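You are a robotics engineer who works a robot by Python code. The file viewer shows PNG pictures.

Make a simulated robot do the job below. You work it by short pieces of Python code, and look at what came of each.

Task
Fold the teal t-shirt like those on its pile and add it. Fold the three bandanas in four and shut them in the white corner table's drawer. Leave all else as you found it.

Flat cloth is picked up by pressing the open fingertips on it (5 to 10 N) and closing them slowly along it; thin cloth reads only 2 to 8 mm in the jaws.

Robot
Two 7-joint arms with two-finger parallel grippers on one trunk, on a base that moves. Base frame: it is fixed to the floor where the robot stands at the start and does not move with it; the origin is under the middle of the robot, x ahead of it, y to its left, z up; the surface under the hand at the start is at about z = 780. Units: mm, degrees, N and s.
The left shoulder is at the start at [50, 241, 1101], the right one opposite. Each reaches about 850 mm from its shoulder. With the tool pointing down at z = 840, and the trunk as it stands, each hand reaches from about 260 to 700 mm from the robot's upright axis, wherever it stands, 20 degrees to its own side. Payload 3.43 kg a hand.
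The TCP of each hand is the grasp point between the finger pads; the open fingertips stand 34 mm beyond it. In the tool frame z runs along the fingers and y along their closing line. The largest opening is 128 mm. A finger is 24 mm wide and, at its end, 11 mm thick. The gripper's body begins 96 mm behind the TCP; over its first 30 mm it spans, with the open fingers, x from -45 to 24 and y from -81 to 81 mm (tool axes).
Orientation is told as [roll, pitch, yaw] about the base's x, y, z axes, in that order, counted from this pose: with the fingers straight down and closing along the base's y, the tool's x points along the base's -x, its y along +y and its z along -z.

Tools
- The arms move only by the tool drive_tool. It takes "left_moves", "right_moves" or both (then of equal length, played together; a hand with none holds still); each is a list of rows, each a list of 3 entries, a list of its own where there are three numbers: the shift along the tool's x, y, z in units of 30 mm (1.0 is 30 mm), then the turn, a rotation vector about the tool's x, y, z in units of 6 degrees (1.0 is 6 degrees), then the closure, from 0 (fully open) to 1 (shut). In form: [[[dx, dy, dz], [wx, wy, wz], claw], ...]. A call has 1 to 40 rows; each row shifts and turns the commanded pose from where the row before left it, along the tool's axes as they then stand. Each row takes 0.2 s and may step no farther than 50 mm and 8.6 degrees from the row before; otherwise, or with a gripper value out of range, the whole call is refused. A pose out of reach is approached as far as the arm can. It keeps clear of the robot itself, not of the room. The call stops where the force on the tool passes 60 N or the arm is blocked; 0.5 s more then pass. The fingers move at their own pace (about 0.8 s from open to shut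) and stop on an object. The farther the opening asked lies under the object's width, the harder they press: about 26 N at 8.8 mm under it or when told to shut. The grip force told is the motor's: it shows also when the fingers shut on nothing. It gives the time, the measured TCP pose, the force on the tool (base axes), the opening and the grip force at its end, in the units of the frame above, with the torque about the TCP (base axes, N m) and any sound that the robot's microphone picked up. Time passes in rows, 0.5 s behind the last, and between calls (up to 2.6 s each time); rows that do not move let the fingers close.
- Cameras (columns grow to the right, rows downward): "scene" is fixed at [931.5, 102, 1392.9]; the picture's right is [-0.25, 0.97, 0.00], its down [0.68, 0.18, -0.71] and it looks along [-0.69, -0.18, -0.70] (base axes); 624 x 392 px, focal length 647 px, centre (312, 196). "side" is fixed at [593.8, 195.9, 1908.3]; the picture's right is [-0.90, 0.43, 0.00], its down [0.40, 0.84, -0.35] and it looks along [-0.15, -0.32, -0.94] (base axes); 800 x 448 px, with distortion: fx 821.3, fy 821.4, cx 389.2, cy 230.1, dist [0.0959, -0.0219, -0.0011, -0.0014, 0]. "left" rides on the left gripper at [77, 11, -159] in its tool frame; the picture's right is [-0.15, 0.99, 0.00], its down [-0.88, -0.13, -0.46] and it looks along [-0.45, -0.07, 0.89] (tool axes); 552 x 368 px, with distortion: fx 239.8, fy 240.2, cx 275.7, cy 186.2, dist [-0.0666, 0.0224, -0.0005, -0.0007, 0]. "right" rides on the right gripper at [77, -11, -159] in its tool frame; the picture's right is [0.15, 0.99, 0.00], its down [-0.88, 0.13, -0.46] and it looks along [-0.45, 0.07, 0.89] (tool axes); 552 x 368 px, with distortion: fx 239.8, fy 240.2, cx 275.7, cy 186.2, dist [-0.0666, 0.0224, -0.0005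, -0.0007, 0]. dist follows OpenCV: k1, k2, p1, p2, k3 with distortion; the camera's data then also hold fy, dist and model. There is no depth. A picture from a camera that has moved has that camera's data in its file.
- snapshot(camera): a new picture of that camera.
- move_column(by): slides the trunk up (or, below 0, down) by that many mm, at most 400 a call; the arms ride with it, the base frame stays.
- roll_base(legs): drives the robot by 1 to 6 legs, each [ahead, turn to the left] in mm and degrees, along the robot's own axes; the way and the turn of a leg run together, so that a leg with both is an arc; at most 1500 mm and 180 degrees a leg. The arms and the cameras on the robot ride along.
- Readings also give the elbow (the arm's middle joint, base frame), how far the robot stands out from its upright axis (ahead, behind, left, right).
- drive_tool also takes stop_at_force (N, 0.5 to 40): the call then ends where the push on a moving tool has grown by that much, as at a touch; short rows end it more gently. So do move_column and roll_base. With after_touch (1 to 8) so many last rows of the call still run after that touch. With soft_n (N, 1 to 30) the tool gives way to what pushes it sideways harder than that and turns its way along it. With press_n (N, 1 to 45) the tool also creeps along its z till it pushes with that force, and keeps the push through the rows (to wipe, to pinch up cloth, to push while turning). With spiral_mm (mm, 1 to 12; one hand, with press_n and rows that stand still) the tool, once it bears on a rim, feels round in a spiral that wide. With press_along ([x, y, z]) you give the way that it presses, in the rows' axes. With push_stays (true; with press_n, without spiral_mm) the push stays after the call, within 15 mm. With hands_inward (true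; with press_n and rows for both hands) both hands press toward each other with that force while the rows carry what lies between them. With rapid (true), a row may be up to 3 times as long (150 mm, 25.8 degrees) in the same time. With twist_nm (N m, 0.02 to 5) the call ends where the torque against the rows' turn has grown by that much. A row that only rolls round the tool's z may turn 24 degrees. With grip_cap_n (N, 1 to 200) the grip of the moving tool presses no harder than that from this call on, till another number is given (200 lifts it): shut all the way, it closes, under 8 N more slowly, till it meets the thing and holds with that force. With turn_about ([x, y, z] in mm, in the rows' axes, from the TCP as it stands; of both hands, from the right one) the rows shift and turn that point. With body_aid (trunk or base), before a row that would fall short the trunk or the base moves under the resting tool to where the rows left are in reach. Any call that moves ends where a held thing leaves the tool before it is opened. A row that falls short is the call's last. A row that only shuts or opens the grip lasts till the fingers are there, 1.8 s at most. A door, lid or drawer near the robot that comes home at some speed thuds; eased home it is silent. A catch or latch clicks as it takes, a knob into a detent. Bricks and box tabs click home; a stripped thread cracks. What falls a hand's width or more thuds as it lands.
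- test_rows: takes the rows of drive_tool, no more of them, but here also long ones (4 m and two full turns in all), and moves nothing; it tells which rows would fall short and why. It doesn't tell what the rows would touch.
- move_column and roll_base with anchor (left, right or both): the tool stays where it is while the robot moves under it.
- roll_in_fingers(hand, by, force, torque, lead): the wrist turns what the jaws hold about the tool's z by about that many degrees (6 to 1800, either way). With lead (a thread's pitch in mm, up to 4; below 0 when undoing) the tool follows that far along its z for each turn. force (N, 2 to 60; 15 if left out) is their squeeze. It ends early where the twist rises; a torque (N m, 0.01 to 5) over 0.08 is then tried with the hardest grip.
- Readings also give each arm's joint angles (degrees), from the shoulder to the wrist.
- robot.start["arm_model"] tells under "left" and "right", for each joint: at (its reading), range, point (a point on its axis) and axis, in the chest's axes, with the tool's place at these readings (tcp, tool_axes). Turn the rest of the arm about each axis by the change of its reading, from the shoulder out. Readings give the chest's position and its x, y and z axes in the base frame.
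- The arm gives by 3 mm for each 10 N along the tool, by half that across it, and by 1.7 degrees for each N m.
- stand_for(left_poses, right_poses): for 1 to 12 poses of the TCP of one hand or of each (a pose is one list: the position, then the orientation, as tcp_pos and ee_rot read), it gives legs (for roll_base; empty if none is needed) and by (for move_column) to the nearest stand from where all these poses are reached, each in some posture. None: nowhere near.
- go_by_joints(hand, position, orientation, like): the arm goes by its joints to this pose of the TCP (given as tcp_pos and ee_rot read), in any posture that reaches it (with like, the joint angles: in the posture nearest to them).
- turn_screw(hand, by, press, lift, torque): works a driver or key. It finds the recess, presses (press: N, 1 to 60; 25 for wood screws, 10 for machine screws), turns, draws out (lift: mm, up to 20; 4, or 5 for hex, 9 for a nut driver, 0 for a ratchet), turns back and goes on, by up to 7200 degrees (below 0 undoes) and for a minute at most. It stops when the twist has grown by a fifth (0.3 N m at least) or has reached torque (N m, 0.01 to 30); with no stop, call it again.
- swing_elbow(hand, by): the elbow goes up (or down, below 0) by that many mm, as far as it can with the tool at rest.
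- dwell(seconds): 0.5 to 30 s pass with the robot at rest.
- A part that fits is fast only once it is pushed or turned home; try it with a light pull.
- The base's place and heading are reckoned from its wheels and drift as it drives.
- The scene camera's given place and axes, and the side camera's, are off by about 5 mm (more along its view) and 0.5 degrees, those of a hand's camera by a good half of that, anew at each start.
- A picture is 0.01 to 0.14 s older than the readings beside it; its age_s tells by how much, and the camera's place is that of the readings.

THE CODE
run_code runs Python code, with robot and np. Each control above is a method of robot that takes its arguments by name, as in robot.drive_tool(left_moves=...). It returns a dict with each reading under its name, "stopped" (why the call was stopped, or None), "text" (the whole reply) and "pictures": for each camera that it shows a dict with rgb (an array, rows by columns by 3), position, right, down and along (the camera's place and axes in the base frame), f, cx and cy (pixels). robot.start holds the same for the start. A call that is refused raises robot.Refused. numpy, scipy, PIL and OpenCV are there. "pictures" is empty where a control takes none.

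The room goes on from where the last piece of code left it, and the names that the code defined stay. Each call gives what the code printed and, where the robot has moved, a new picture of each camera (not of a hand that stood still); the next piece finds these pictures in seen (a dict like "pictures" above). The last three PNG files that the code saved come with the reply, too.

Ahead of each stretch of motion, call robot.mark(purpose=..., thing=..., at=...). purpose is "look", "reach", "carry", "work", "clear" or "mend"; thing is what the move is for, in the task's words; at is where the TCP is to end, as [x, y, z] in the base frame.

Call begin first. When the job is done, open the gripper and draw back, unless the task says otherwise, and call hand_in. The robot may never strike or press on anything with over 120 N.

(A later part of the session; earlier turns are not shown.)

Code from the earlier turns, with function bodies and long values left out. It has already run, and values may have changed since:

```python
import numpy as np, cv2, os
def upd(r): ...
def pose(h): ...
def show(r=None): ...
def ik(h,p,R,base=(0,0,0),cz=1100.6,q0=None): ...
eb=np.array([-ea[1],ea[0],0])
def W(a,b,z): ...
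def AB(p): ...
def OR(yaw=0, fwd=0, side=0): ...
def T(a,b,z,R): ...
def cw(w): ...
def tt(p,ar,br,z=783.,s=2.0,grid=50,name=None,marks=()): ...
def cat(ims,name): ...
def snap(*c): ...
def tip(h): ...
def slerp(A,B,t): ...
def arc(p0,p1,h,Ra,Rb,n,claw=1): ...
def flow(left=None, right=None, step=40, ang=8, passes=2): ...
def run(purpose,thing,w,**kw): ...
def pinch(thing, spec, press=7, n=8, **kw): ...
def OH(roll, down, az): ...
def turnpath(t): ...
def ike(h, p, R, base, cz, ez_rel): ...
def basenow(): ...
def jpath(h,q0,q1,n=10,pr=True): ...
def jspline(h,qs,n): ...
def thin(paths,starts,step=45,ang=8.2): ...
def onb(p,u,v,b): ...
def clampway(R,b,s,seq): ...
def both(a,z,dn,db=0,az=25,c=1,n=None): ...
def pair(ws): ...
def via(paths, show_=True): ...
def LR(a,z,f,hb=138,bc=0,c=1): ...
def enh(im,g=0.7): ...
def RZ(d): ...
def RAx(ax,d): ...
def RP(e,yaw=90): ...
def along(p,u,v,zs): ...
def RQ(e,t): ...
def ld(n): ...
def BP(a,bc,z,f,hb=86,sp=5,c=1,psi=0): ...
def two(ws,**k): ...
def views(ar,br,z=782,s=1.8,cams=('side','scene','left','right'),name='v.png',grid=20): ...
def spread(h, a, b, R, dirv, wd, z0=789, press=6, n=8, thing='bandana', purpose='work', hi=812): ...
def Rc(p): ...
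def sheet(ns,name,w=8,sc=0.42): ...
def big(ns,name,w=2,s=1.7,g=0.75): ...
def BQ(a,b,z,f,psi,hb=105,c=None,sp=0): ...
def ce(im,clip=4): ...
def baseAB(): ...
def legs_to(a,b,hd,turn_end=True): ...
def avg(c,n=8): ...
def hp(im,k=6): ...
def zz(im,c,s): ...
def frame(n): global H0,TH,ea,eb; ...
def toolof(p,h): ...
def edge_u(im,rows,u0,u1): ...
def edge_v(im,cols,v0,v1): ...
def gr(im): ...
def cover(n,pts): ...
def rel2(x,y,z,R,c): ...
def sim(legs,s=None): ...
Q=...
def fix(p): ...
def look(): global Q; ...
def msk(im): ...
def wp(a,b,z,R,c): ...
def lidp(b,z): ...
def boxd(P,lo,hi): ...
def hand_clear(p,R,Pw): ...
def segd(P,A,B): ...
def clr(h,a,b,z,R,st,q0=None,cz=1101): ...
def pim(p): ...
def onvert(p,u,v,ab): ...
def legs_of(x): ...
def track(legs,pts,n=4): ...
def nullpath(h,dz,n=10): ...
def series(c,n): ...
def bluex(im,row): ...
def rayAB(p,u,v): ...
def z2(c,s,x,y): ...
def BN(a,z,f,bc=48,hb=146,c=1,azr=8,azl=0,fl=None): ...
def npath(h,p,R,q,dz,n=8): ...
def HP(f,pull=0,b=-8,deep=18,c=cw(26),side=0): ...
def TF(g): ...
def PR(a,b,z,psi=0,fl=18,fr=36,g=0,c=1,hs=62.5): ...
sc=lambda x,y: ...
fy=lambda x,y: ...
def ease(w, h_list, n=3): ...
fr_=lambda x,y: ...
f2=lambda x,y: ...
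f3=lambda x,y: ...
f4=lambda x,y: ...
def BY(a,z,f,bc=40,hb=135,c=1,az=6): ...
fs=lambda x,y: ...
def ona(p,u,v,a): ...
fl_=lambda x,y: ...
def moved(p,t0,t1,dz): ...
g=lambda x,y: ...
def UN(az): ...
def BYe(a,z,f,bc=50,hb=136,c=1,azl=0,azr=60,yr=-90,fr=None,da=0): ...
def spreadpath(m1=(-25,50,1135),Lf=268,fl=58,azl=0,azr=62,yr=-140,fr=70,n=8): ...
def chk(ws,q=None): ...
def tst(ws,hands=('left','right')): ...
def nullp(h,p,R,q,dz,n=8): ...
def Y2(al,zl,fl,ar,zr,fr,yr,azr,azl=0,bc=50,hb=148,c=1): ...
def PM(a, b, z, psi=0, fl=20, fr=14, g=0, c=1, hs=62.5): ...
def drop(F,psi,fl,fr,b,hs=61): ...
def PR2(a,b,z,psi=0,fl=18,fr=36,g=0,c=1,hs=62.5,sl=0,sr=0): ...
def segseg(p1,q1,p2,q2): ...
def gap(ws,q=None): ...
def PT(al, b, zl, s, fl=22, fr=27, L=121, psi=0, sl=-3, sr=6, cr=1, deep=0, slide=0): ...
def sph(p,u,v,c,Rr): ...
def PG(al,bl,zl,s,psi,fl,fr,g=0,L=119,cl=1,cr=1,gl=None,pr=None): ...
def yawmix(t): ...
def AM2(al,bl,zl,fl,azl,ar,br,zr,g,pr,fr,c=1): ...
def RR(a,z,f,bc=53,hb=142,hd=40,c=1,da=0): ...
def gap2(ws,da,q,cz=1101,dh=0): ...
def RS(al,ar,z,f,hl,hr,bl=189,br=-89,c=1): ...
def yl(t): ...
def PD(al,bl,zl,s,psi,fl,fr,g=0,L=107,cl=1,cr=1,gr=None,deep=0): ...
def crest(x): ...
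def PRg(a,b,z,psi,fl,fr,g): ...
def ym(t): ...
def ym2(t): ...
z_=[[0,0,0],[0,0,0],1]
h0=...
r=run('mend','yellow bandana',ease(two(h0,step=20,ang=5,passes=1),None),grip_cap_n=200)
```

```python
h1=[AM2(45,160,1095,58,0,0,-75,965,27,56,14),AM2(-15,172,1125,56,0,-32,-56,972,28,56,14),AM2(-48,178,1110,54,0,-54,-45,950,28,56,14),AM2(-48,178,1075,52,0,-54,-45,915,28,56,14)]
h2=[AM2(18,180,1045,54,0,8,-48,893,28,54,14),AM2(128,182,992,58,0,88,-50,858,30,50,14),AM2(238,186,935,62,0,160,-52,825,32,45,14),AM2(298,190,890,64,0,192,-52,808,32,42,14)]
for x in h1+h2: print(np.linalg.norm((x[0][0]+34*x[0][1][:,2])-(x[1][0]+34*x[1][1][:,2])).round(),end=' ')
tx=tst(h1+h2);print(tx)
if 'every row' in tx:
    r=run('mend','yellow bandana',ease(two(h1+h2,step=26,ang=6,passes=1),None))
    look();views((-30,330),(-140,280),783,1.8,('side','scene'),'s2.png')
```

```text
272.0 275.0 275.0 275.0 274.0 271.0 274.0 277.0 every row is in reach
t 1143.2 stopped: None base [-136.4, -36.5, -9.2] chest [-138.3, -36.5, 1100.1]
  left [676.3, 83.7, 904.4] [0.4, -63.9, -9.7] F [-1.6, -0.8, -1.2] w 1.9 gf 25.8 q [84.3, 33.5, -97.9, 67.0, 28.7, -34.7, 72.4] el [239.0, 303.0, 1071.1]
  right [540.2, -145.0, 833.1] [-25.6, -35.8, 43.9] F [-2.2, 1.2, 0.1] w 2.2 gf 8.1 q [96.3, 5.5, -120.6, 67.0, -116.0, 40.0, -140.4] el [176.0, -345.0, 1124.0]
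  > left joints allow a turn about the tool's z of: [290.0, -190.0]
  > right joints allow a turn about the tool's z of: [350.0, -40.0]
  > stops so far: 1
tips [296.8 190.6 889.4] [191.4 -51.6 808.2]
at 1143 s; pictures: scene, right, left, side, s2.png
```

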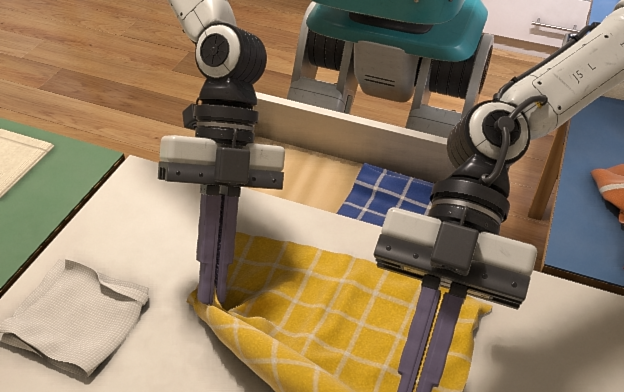

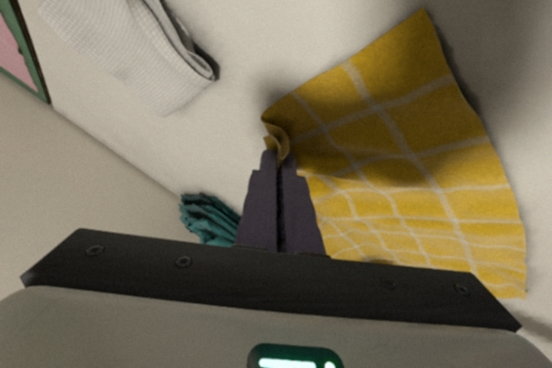

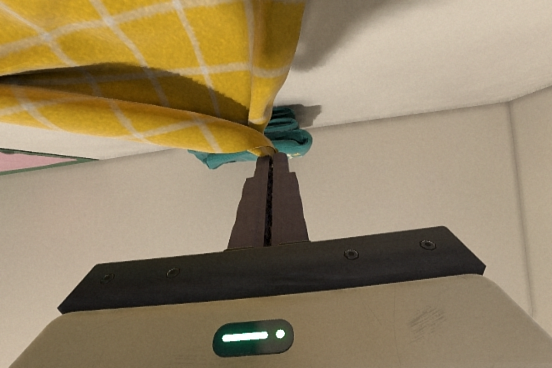

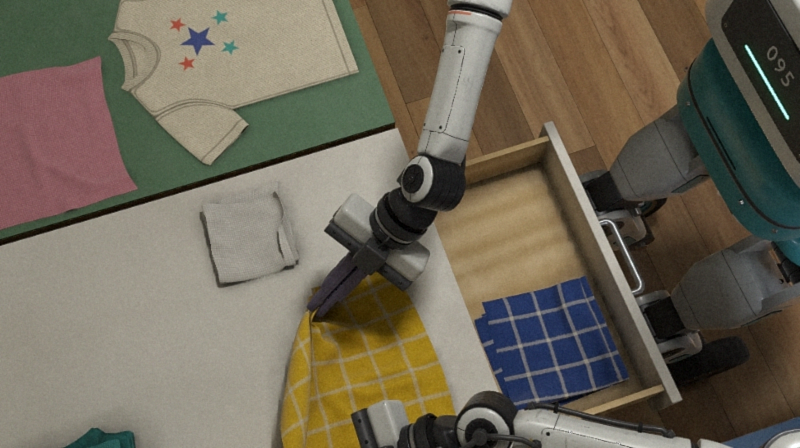

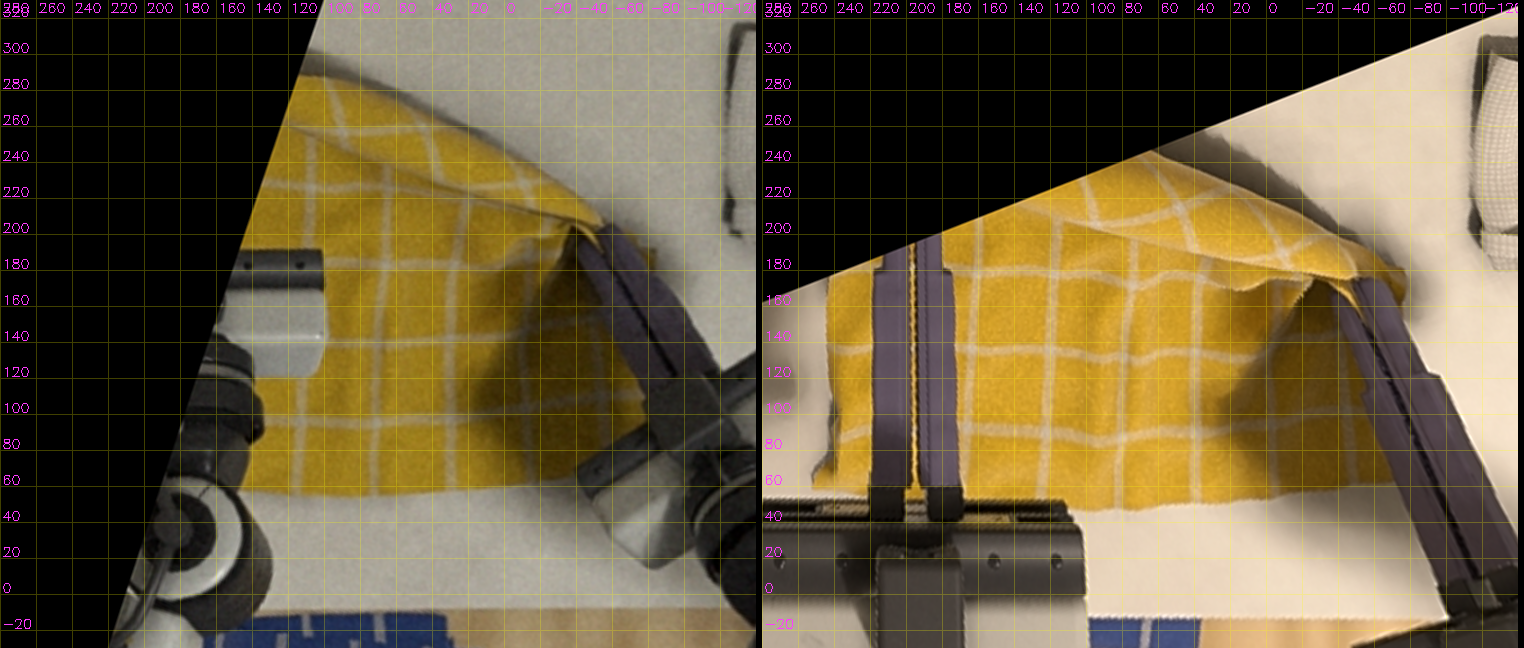

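```python
Rl,Rr=pose('left')[1],pose('right')[1]
RB=RZ(-42)@OR(0,16);RC=RZ(38)@OR(0,18)
o=cw(26);o2=cw(32)
ws=[(wp(306,190,875,Rl,1),wp(192,-52,805,Rr,1)),(wp(312,190,858,Rl,o),wp(192,-52,803,Rr,o)),(wp(312,190,858,Rl,o),wp(192,-52,803,Rr,o)),(wp(312,190,858,Rl,o),wp(192,-52,803,Rr,o)),(wp(308,190,864,Rl,o),wp(186,-55,816,Rr,o)),(wp(296,192,885,Rl,o),wp(176,-60,842,Rr,o))]
ws2=[(wp(190,205,890,slerp(Rl,RB,.5),o2),wp(135,-68,852,slerp(Rr,RC,.5),o2)),(wp(95,218,835,RB,o2),wp(96,-68,832,RC,o2)),(wp(85,219,815,RB,o2),wp(92,-68,815,RC,o2))]
r=run('clear','yellow bandana',{'left':[x[0] for x in ws],'right':[x[1] for x in ws]},quiet=True)
r=run('mend','yellow bandana',two(ws2,step=32,ang=7,passes=1))
look();cat([tt(Q['left'],(30,150),(160,280),782,4,10),tt(Q['right'],(30,150),(-130,-10),782,4,10)],'s3.png')
```

```text
tips [296.2 192.8 884.6] [176.1 -59.8 841.7]
t 1147.6 stopped: None base [-136.4, -36.5, -9.2] chest [-138.3, -36.6, 1100.3]
  left [496.1, 147.6, 848.8] [-0.1, -16.2, -51.3] F [-0.9, 0.4, 0.5] w 32.6 gf 0.0 q [98.0, 45.8, -108.0, 75.7, 103.0, -64.0, -15.3] el [208.0, 363.0, 1126.0]
  right [453.2, -148.5, 847.1] [-0.1, -18.1, 28.4] F [-1.1, -0.9, 1.9] w 31.4 gf 0.0 q [98.7, 11.4, -110.6, 68.7, -80.8, 58.6, -161.4] el [167.1, -374.0, 1140.0]
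  > left joints allow a turn about the tool's z of: [150.0, -190.0]
  > right joints allow a turn about the tool's z of: [350.0, -10.0]
  > stops so far: 1
tips [ 85.1 218.1 816.2] [ 92.  -68.2 814.8]
at 1148 s; pictures: scene, right, left, side, s3.png
```

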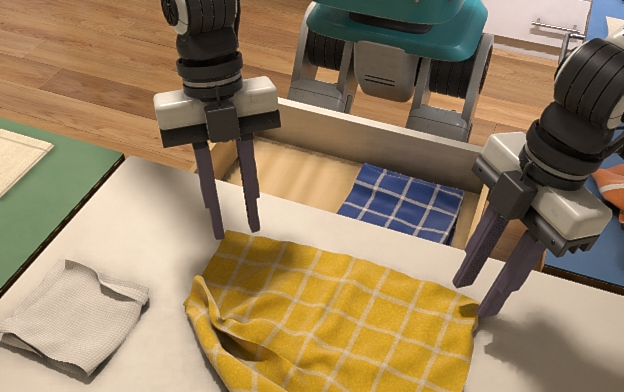

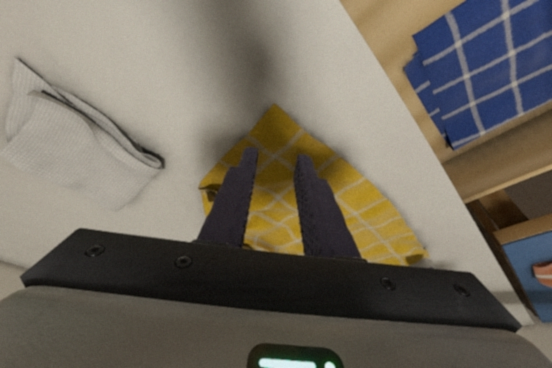

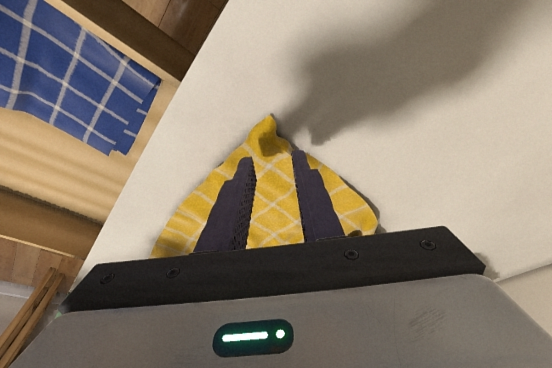

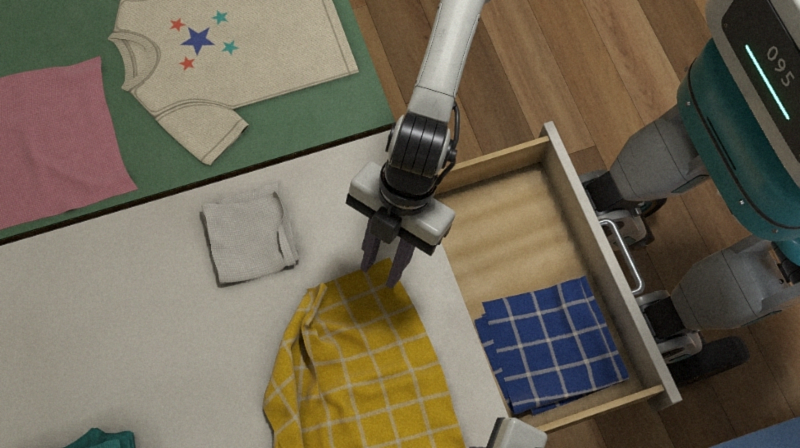

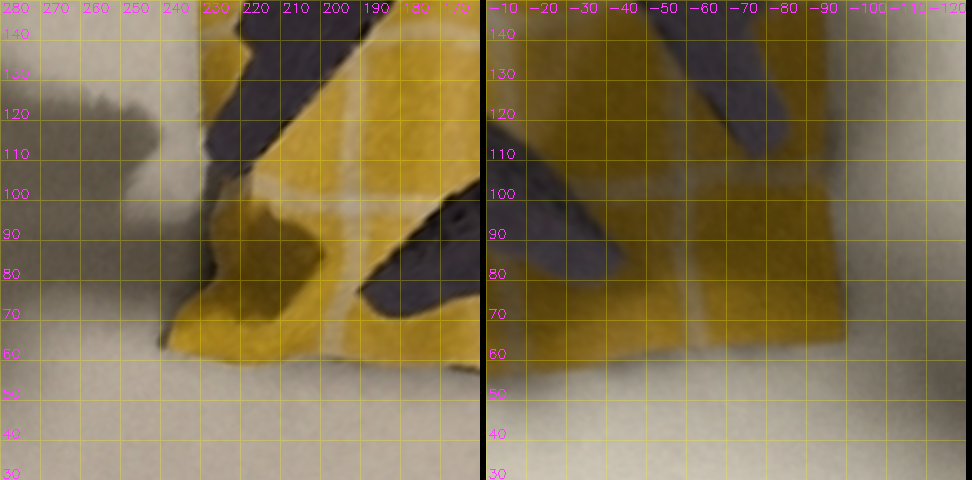

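```python
r=pinch('yellow bandana',{'left':(85,210,792,RB,-8*eb),'right':(89,-74,792,RC,8*eb)},press=7,n=9)
look();cat([zz(enh(Q['left']['rgb']),(210,90,340,220),5),zz(enh(Q['right']['rgb']),(210,90,340,220),5)],'s4.png')
```

```text
t 1158.7 stopped: None base [-136.4, -36.5, -9.2] chest [-139.6, -36.6, 1100.3]
  left [496.1, 128.7, 817.0] [0.1, -16.2, -51.1] F [0.9, 0.9, 8.2] w 2.2 gf 22.6 q [93.9, 43.0, -107.6, 74.6, 100.6, -60.7, -12.9] el [218.0, 350.0, 1111.0]
  right [453.8, -144.7, 817.0] [-0.1, -18.0, 29.1] F [-1.1, -2.1, 5.4] w 2.2 gf 8.2 q [95.1, 10.2, -111.2, 66.5, -82.4, 56.4, -162.4] el [170.0, -368.0, 1121.0]
  > left joints allow a turn about the tool's z of: [160.0, -190.0]
  > right joints allow a turn about the tool's z of: [350.0, -10.0]
  > stops so far: 1
tips [ 88.2 199.6 784.4] [ 91.8 -64.3 784.7]
at 1159 s; pictures: scene, right, left, side, s4.png
```

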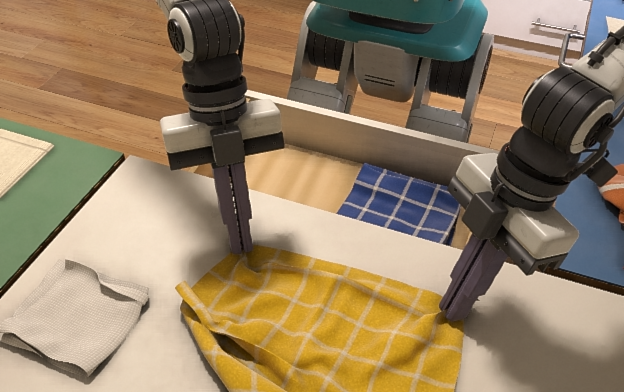

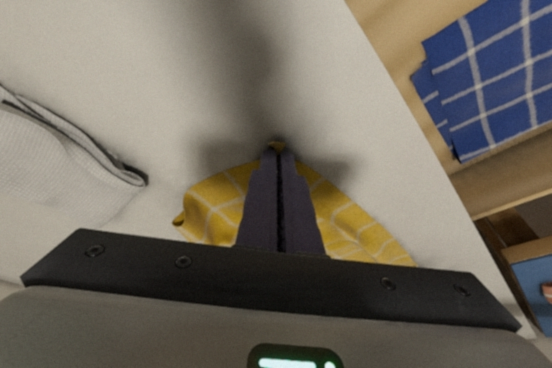

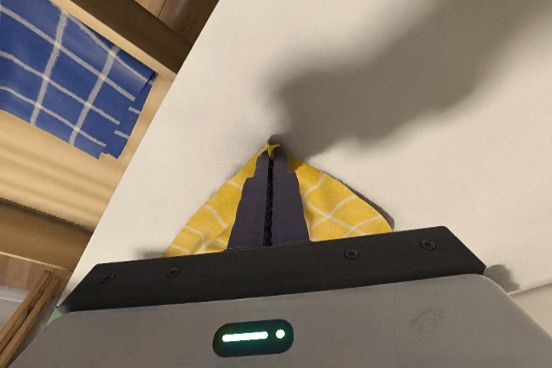

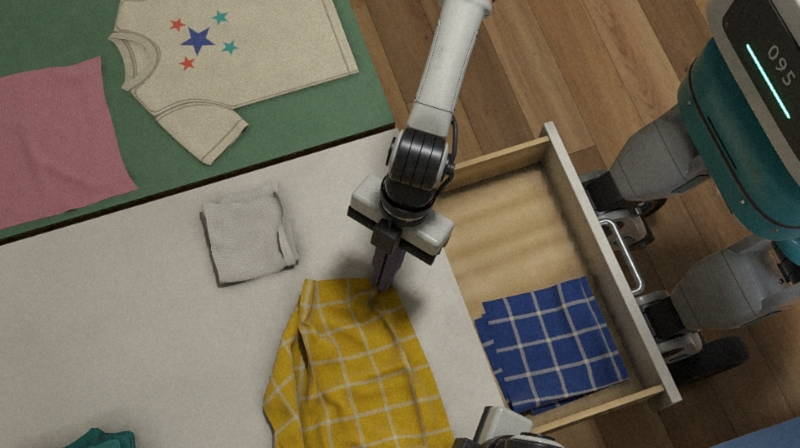

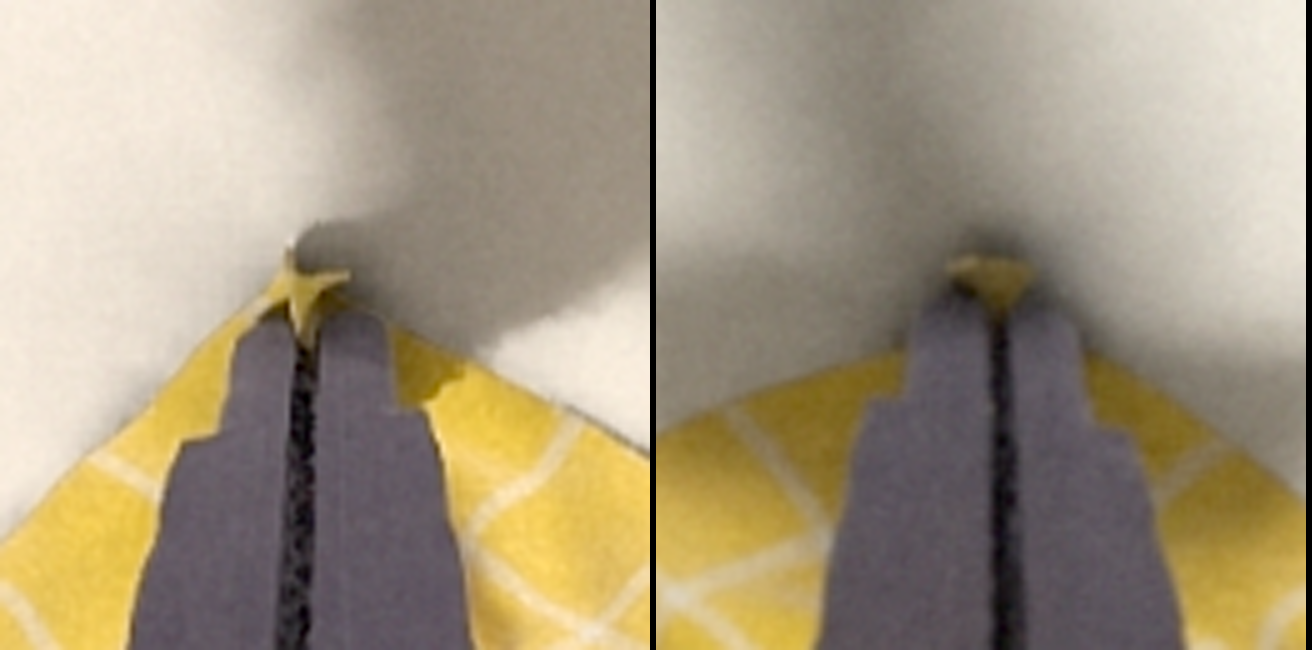

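```python
lf=[RR(92,825,22,bc=67,hb=132,da=2,hd=40),RR(95,900,31,bc=63,hb=132,da=1,hd=38),RR(75,1010,43,bc=58,hb=133,hd=36),RR(25,1100,51,hb=134,hd=34),RR(-25,1135,53,hb=134,hd=34)]
r=run('mend','yellow bandana',ease(two(lf,step=22,ang=5,passes=1),None))
```

```text
t 1163.7 stopped: None base [-136.4, -36.5, -9.2] chest [-138.3, -36.5, 1100.7]
  left [370.1, 145.4, 1150.2] [-0.2, -52.7, -43.5] F [1.0, -1.2, 0.1] w 2.2 gf 22.9 q [121.1, 78.0, -84.9, 116.9, 104.6, -65.9, 10.5] el [68.0, 477.0, 1146.0]
  right [321.4, -148.2, 1151.5] [-0.1, -53.0, 24.5] F [0.1, -0.1, 0.1] w 1.9 gf 8.5 q [132.8, 40.9, -97.6, 119.4, -93.1, 56.7, -124.5] el [23.0, -497.0, 1267.0]
  > left joints allow a turn about the tool's z of: [180.0, -160.0]
  > right joints allow a turn about the tool's z of: [300.0, -40.0]
  > stops so far: 1
tips [ -23.6  186.7 1129.6] [ -23.9  -80.6 1131. ]
at 1164 s; pictures: scene, right, left, side
```

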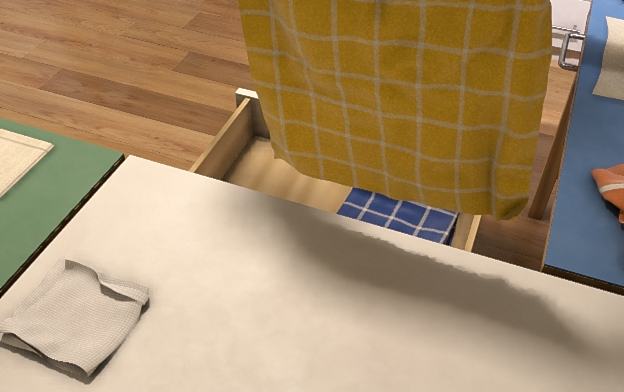

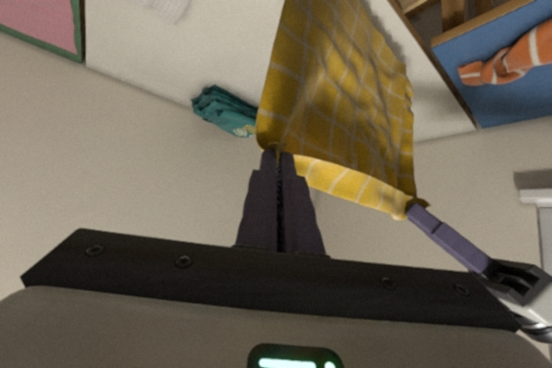

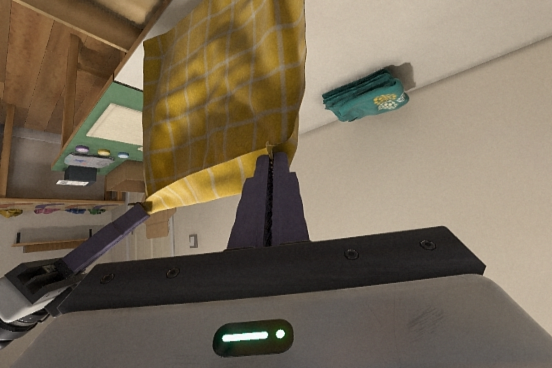

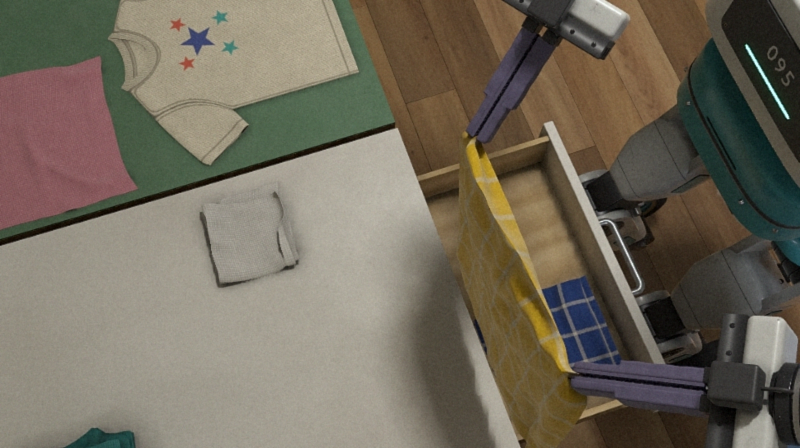

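```python
Kk=dict(bc=40,hb=134)
ly=[RR(-48,1112,53,hd=34,bc=46,hb=134),RR(-50,1068,52,hd=34,**Kk),RR(25,1034,54,hd=32,**Kk),RR(126,980,58,hd=28,**Kk),RR(202,942,60,hd=24,**Kk),RR(238,921,62,hd=22,**Kk)]
r=run('work','yellow bandana',ease(two(ly,step=17,ang=5,passes=1),None))
look();views((-40,330),(-160,280),782,1.7,('side','scene'),'s1.png')
```

```text
t 1171.0 stopped: None base [-136.4, -36.5, -9.2] chest [-138.4, -36.5, 1101.3]
  left [619.9, 87.3, 936.6] [0.1, -62.3, -31.4] F [-1.6, -1.4, 0.7] w 2.2 gf 23.2 q [91.1, 47.9, -101.9, 79.4, 67.0, -18.9, 28.7] el [204.0, 372.0, 1101.0]
  right [572.3, -198.2, 936.1] [0.3, -61.9, 12.5] F [-2.6, 0.8, 1.5] w 1.9 gf 8.4 q [94.5, 22.9, -107.4, 77.3, -141.4, 31.7, -109.3] el [145.0, -431.0, 1118.0]
  > left joints allow a turn about the tool's z of: [340.0, -160.0]
  > right joints allow a turn about the tool's z of: [350.0, -120.0]
  > stops so far: 1
tips [237.9 173.7 920.8] [236.9 -93.1 920.1]
at 1171 s; pictures: scene, right, left, side, s1.png
```

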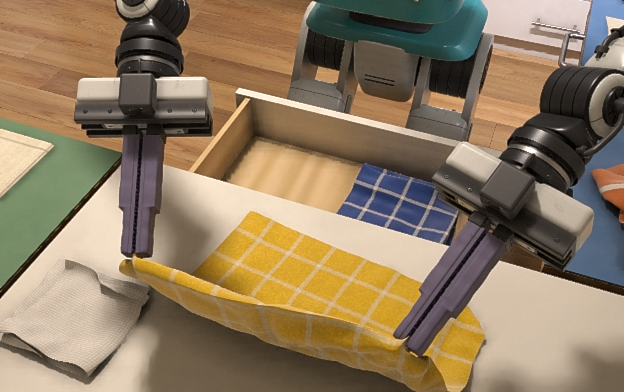

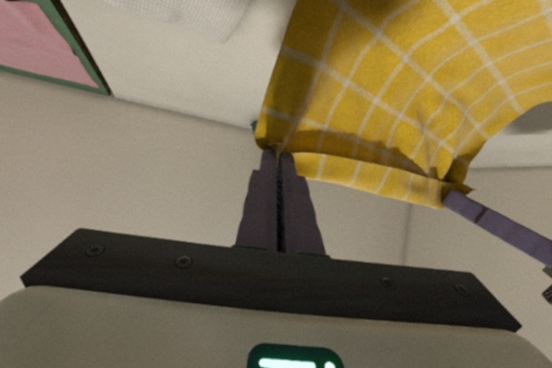

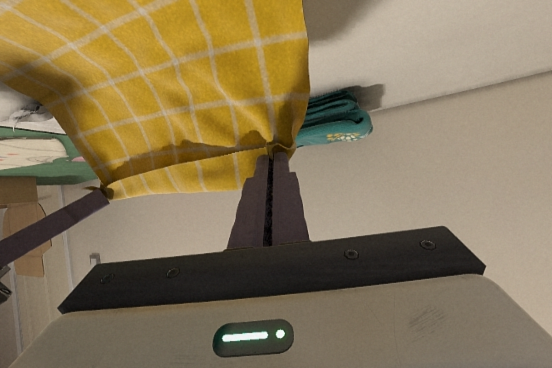

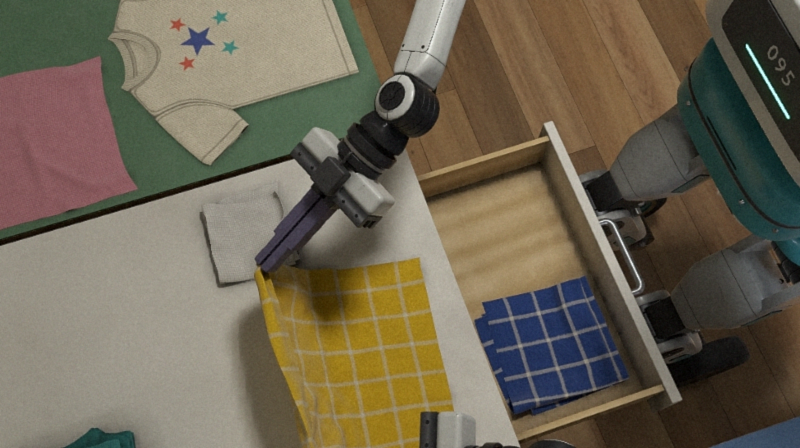

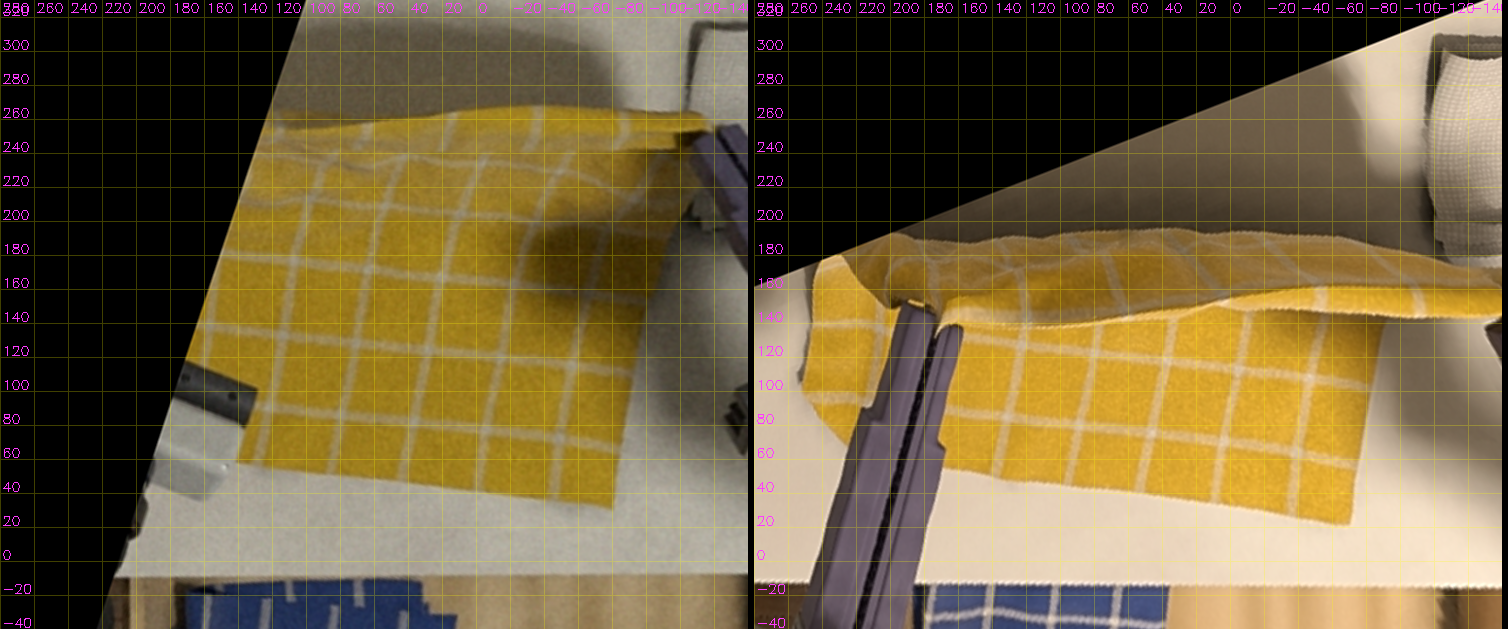

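```python
Sc=fix(avg('scene',4))
cat([zz(Sc['rgb'],(400,270,520,392),7),tt(Sc,(30,170),(180,300),782,6,10)],'s2.png')
```

```text
scene noise 0.5328495771392248
at 1171 s; pictures: s2.png
```

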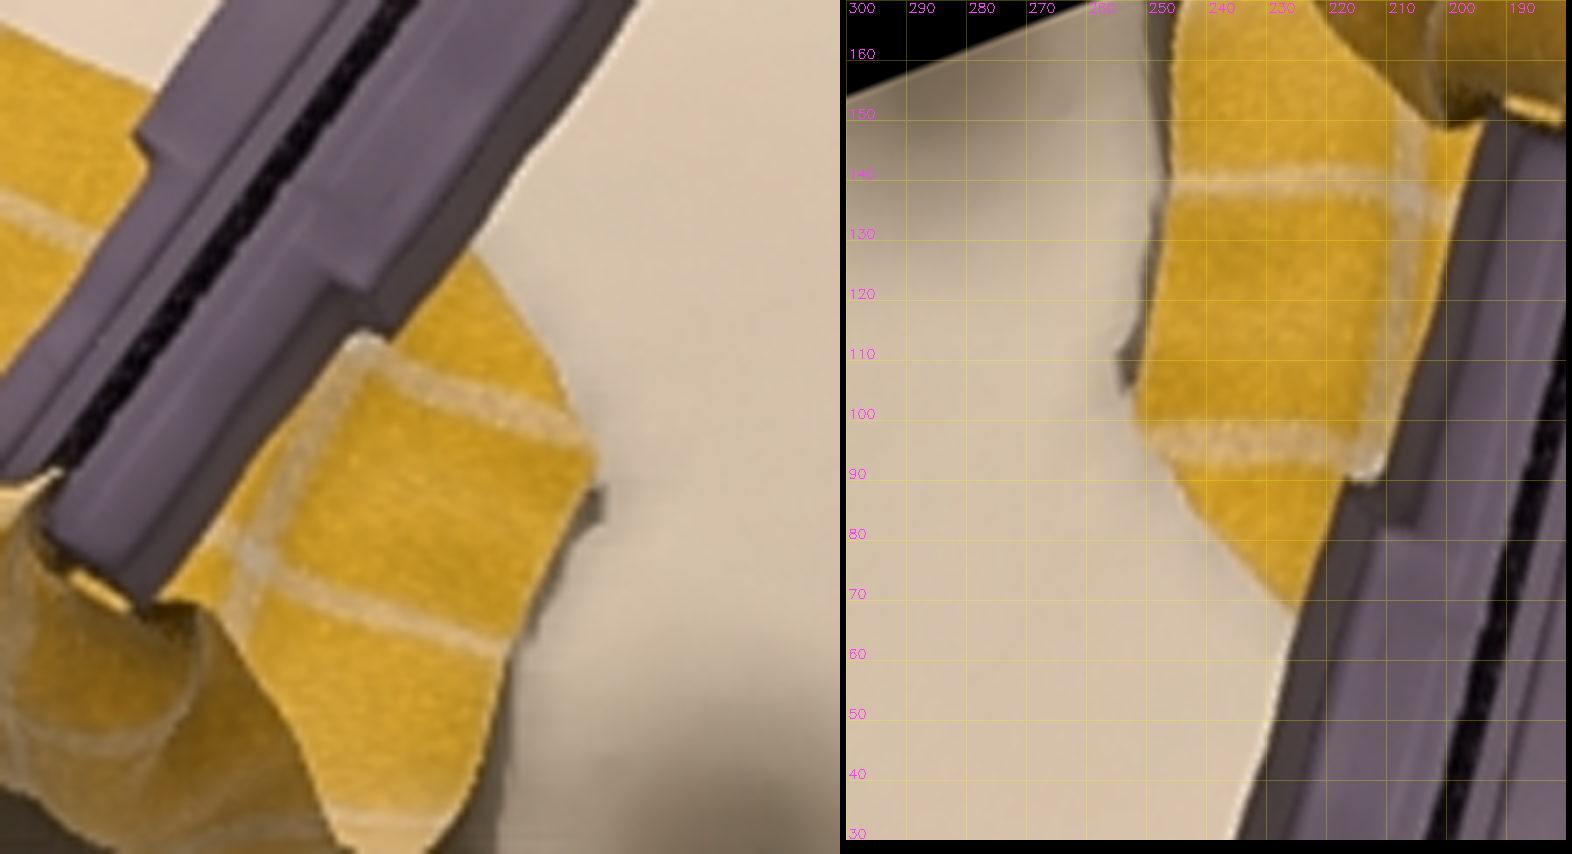

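```python
def RL(a,z,f,bc,hd,la=0,lz=0,hb=132): return wp(a-la,bc+hb,z-lz,RZ(-hd)@OR(0,f),1),wp(a,bc-hb,z,RZ(hd)@OR(0,f),1)
lf=[RL(190,990,60,36,24,0,10,133),RL(100,1075,56,20,28,0,25,132),RL(10,1130,53,-5,32,0,33),RL(-50,1125,53,-20,32,0,33),RL(-52,1100,52,-22,32,0,33)]
ly=[RL(-50,1042,50,-22,32,0,33),RL(-15,1040,52,-20,32,5,33),RL(40,1030,54,-12,31,15,30),RL(128,982,58,8,28,32,22,131),RL(198,944,60,22,24,44,14,131),RL(232,922,62,28,22,50,10,131)]
tx=tst(lf+ly);print(tx)
if 'every row' in tx:
    r=run('mend','yellow bandana',ease(two(lf,step=24,ang=5,passes=1),None))
    look();cat([zz(Q['scene']['rgb'],(360,110,520,260),5),zz(enh(Q['right']['rgb']),(350,10,470,130),6)],'s3.png')
```

```text
every row is in reach
t 1176.3 stopped: None base [-136.4, -36.5, -9.2] chest [-138.3, -36.5, 1100.7]
  left [330.3, 72.8, 1090.3] [-0.4, -51.6, -41.1] F [-0.4, -0.7, -0.1] w 2.2 gf 23.4 q [122.9, 73.2, -93.5, 133.4, 88.8, -59.3, 35.7] el [87.0, 466.0, 1159.0]
  right [281.6, -215.7, 1120.9] [0.4, -52.3, 22.4] F [0.6, -0.4, 1.2] w 1.9 gf 8.0 q [135.5, 56.8, -101.6, 131.2, -92.5, 56.8, -128.1] el [-36.0, -549.0, 1231.0]
  > left joints allow a turn about the tool's z of: [210.0, -130.0]
  > right joints allow a turn about the tool's z of: [300.0, -40.0]
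  > stops so far: 1
tips [ -50.9  109.7 1069.2] [ -52.1 -154.3 1100.1]
at 1176 s; pictures: scene, right, left, side, s3.png
```

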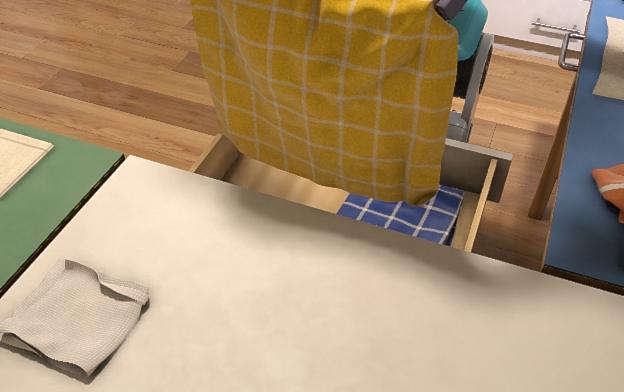

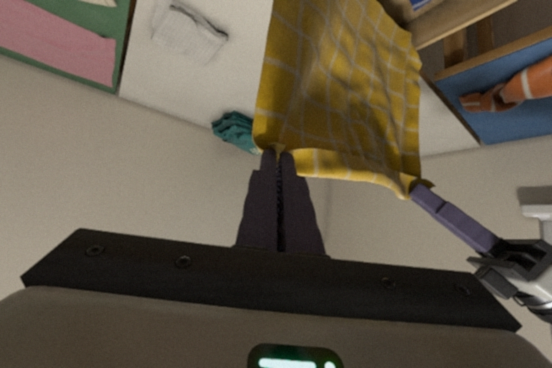

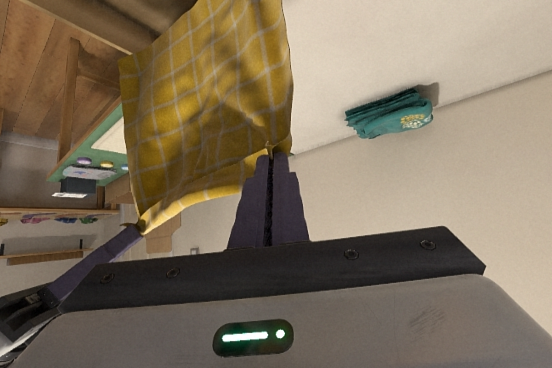

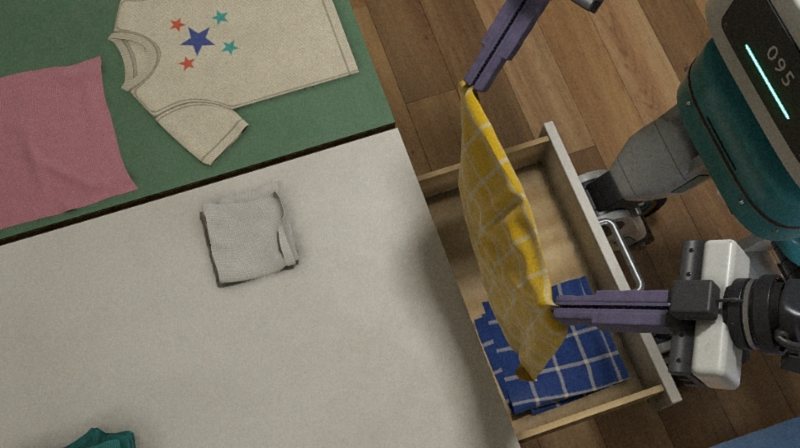

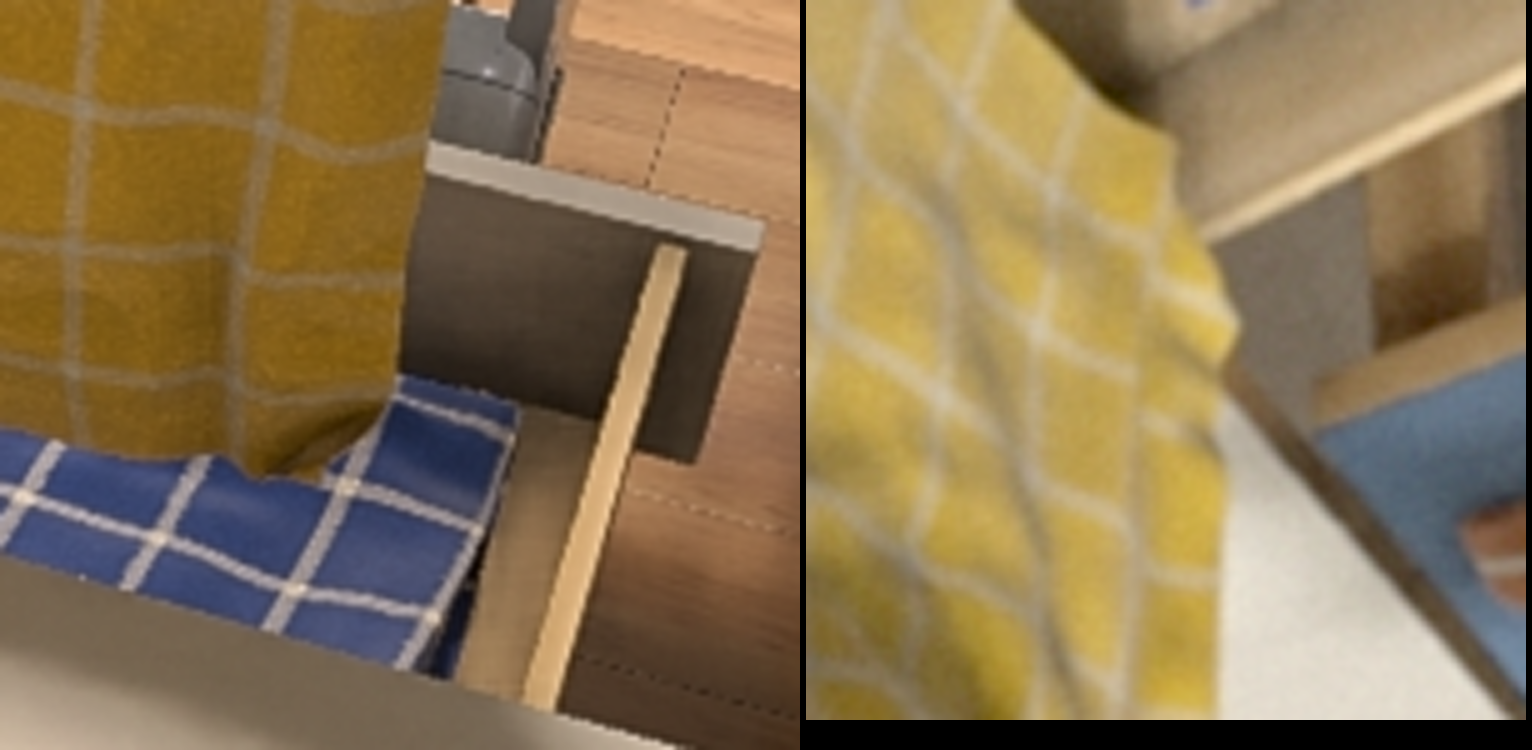

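```python
r=run('work','yellow bandana',ease(two(ly,step=17,ang=5,passes=1),None))
look();views((-40,330),(-160,280),782,1.7,('side','scene'),'s4.png')
```

```text
t 1183.6 stopped: None base [-136.4, -36.5, -9.2] chest [-138.2, -36.5, 1101.8]
  left [562.5, 82.8, 927.9] [0.7, -62.1, -31.8] F [0.0, -0.7, 0.4] w 2.2 gf 23.1 q [89.4, 55.2, -100.7, 95.8, 44.7, -24.5, 49.9] el [179.0, 403.0, 1096.0]
  right [565.6, -207.3, 937.0] [-0.6, -62.0, 13.4] F [-2.9, 0.4, 2.7] w 1.9 gf 8.5 q [94.1, 25.2, -106.4, 79.8, -142.3, 32.4, -110.1] el [139.0, -442.0, 1117.0]
  > left joints allow a turn about the tool's z of: [300.0, -210.0]
  > right joints allow a turn about the tool's z of: [350.0, -120.0]
  > stops so far: 1
tips [182.  160.2 912. ] [ 231.8 -103.2  921. ]
at 1184 s; pictures: scene, right, left, side, s4.png
```

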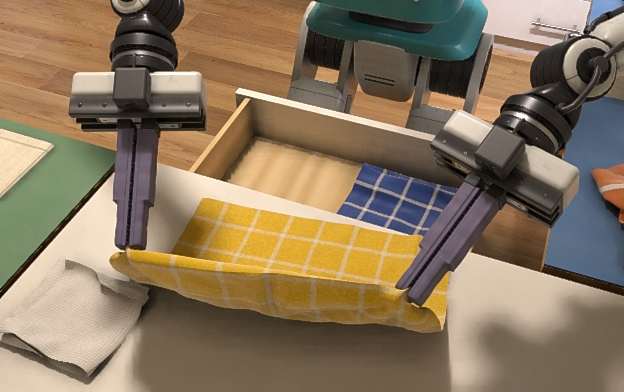

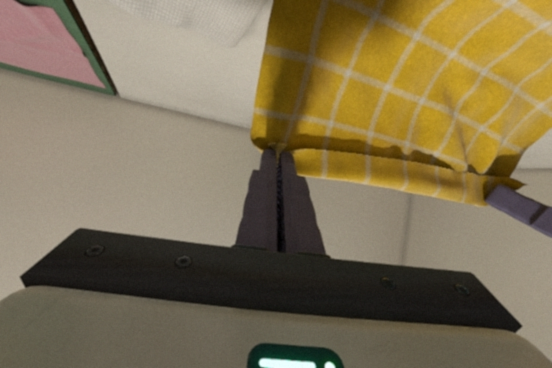

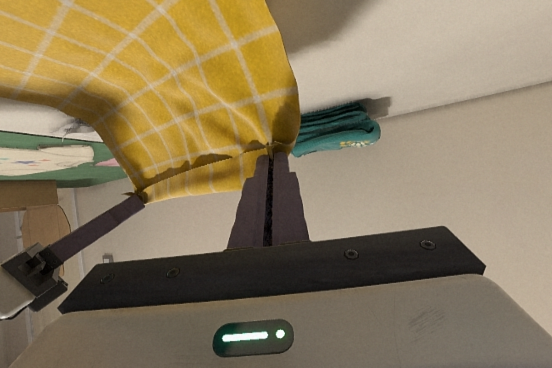

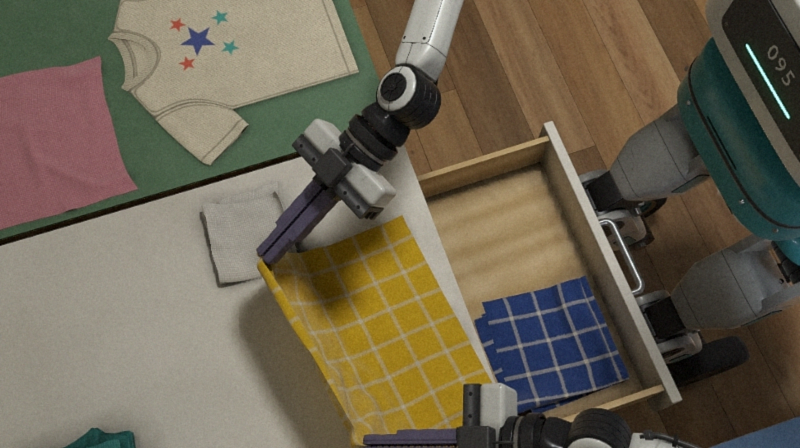

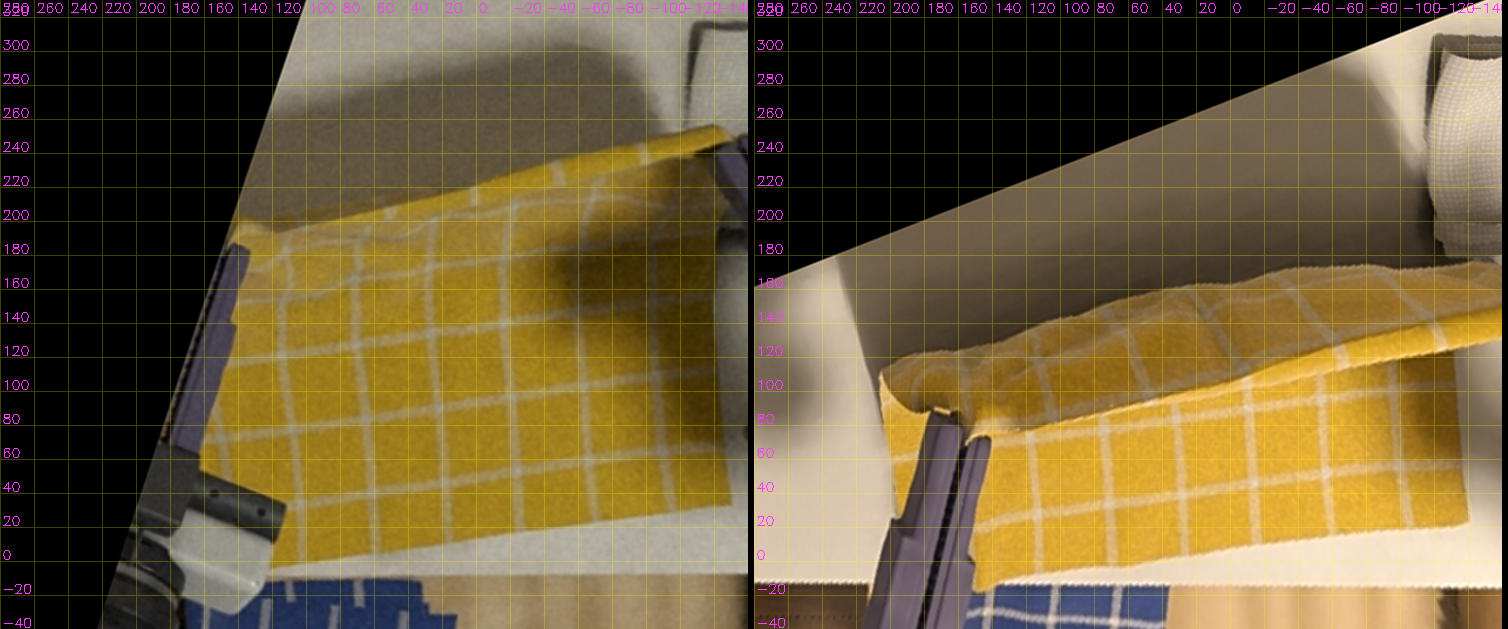

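```python
r=run('work','yellow bandana',ease(two([RL(232,924,62,40,22,20,10,132)],step=8,ang=5,passes=0),None))
look();views((-40,330),(-160,280),782,1.7,('side','scene'),'s1.png')
```

```text
t 1185.6 stopped: None base [-136.4, -36.5, -9.2] chest [-138.3, -36.5, 1100.3]
  left [594.1, 90.3, 929.6] [-0.2, -62.4, -31.0] F [-0.3, -0.8, -0.5] w 2.2 gf 23.1 q [92.5, 51.7, -104.7, 87.1, 55.2, -19.2, 41.6] el [191.0, 389.0, 1104.0]
  right [567.2, -196.8, 939.4] [0.5, -61.9, 11.9] F [-1.2, -0.3, 1.3] w 1.9 gf 8.3 q [95.2, 23.4, -107.4, 79.2, -142.0, 33.1, -107.9] el [143.0, -434.0, 1121.0]
  > left joints allow a turn about the tool's z of: [310.0, -220.0]
  > right joints allow a turn about the tool's z of: [340.0, -120.0]
  > stops so far: 1
tips [212.  172.6 913.8] [231.7 -92.7 923.4]
at 1186 s; pictures: scene, right, left, side, s1.png
```

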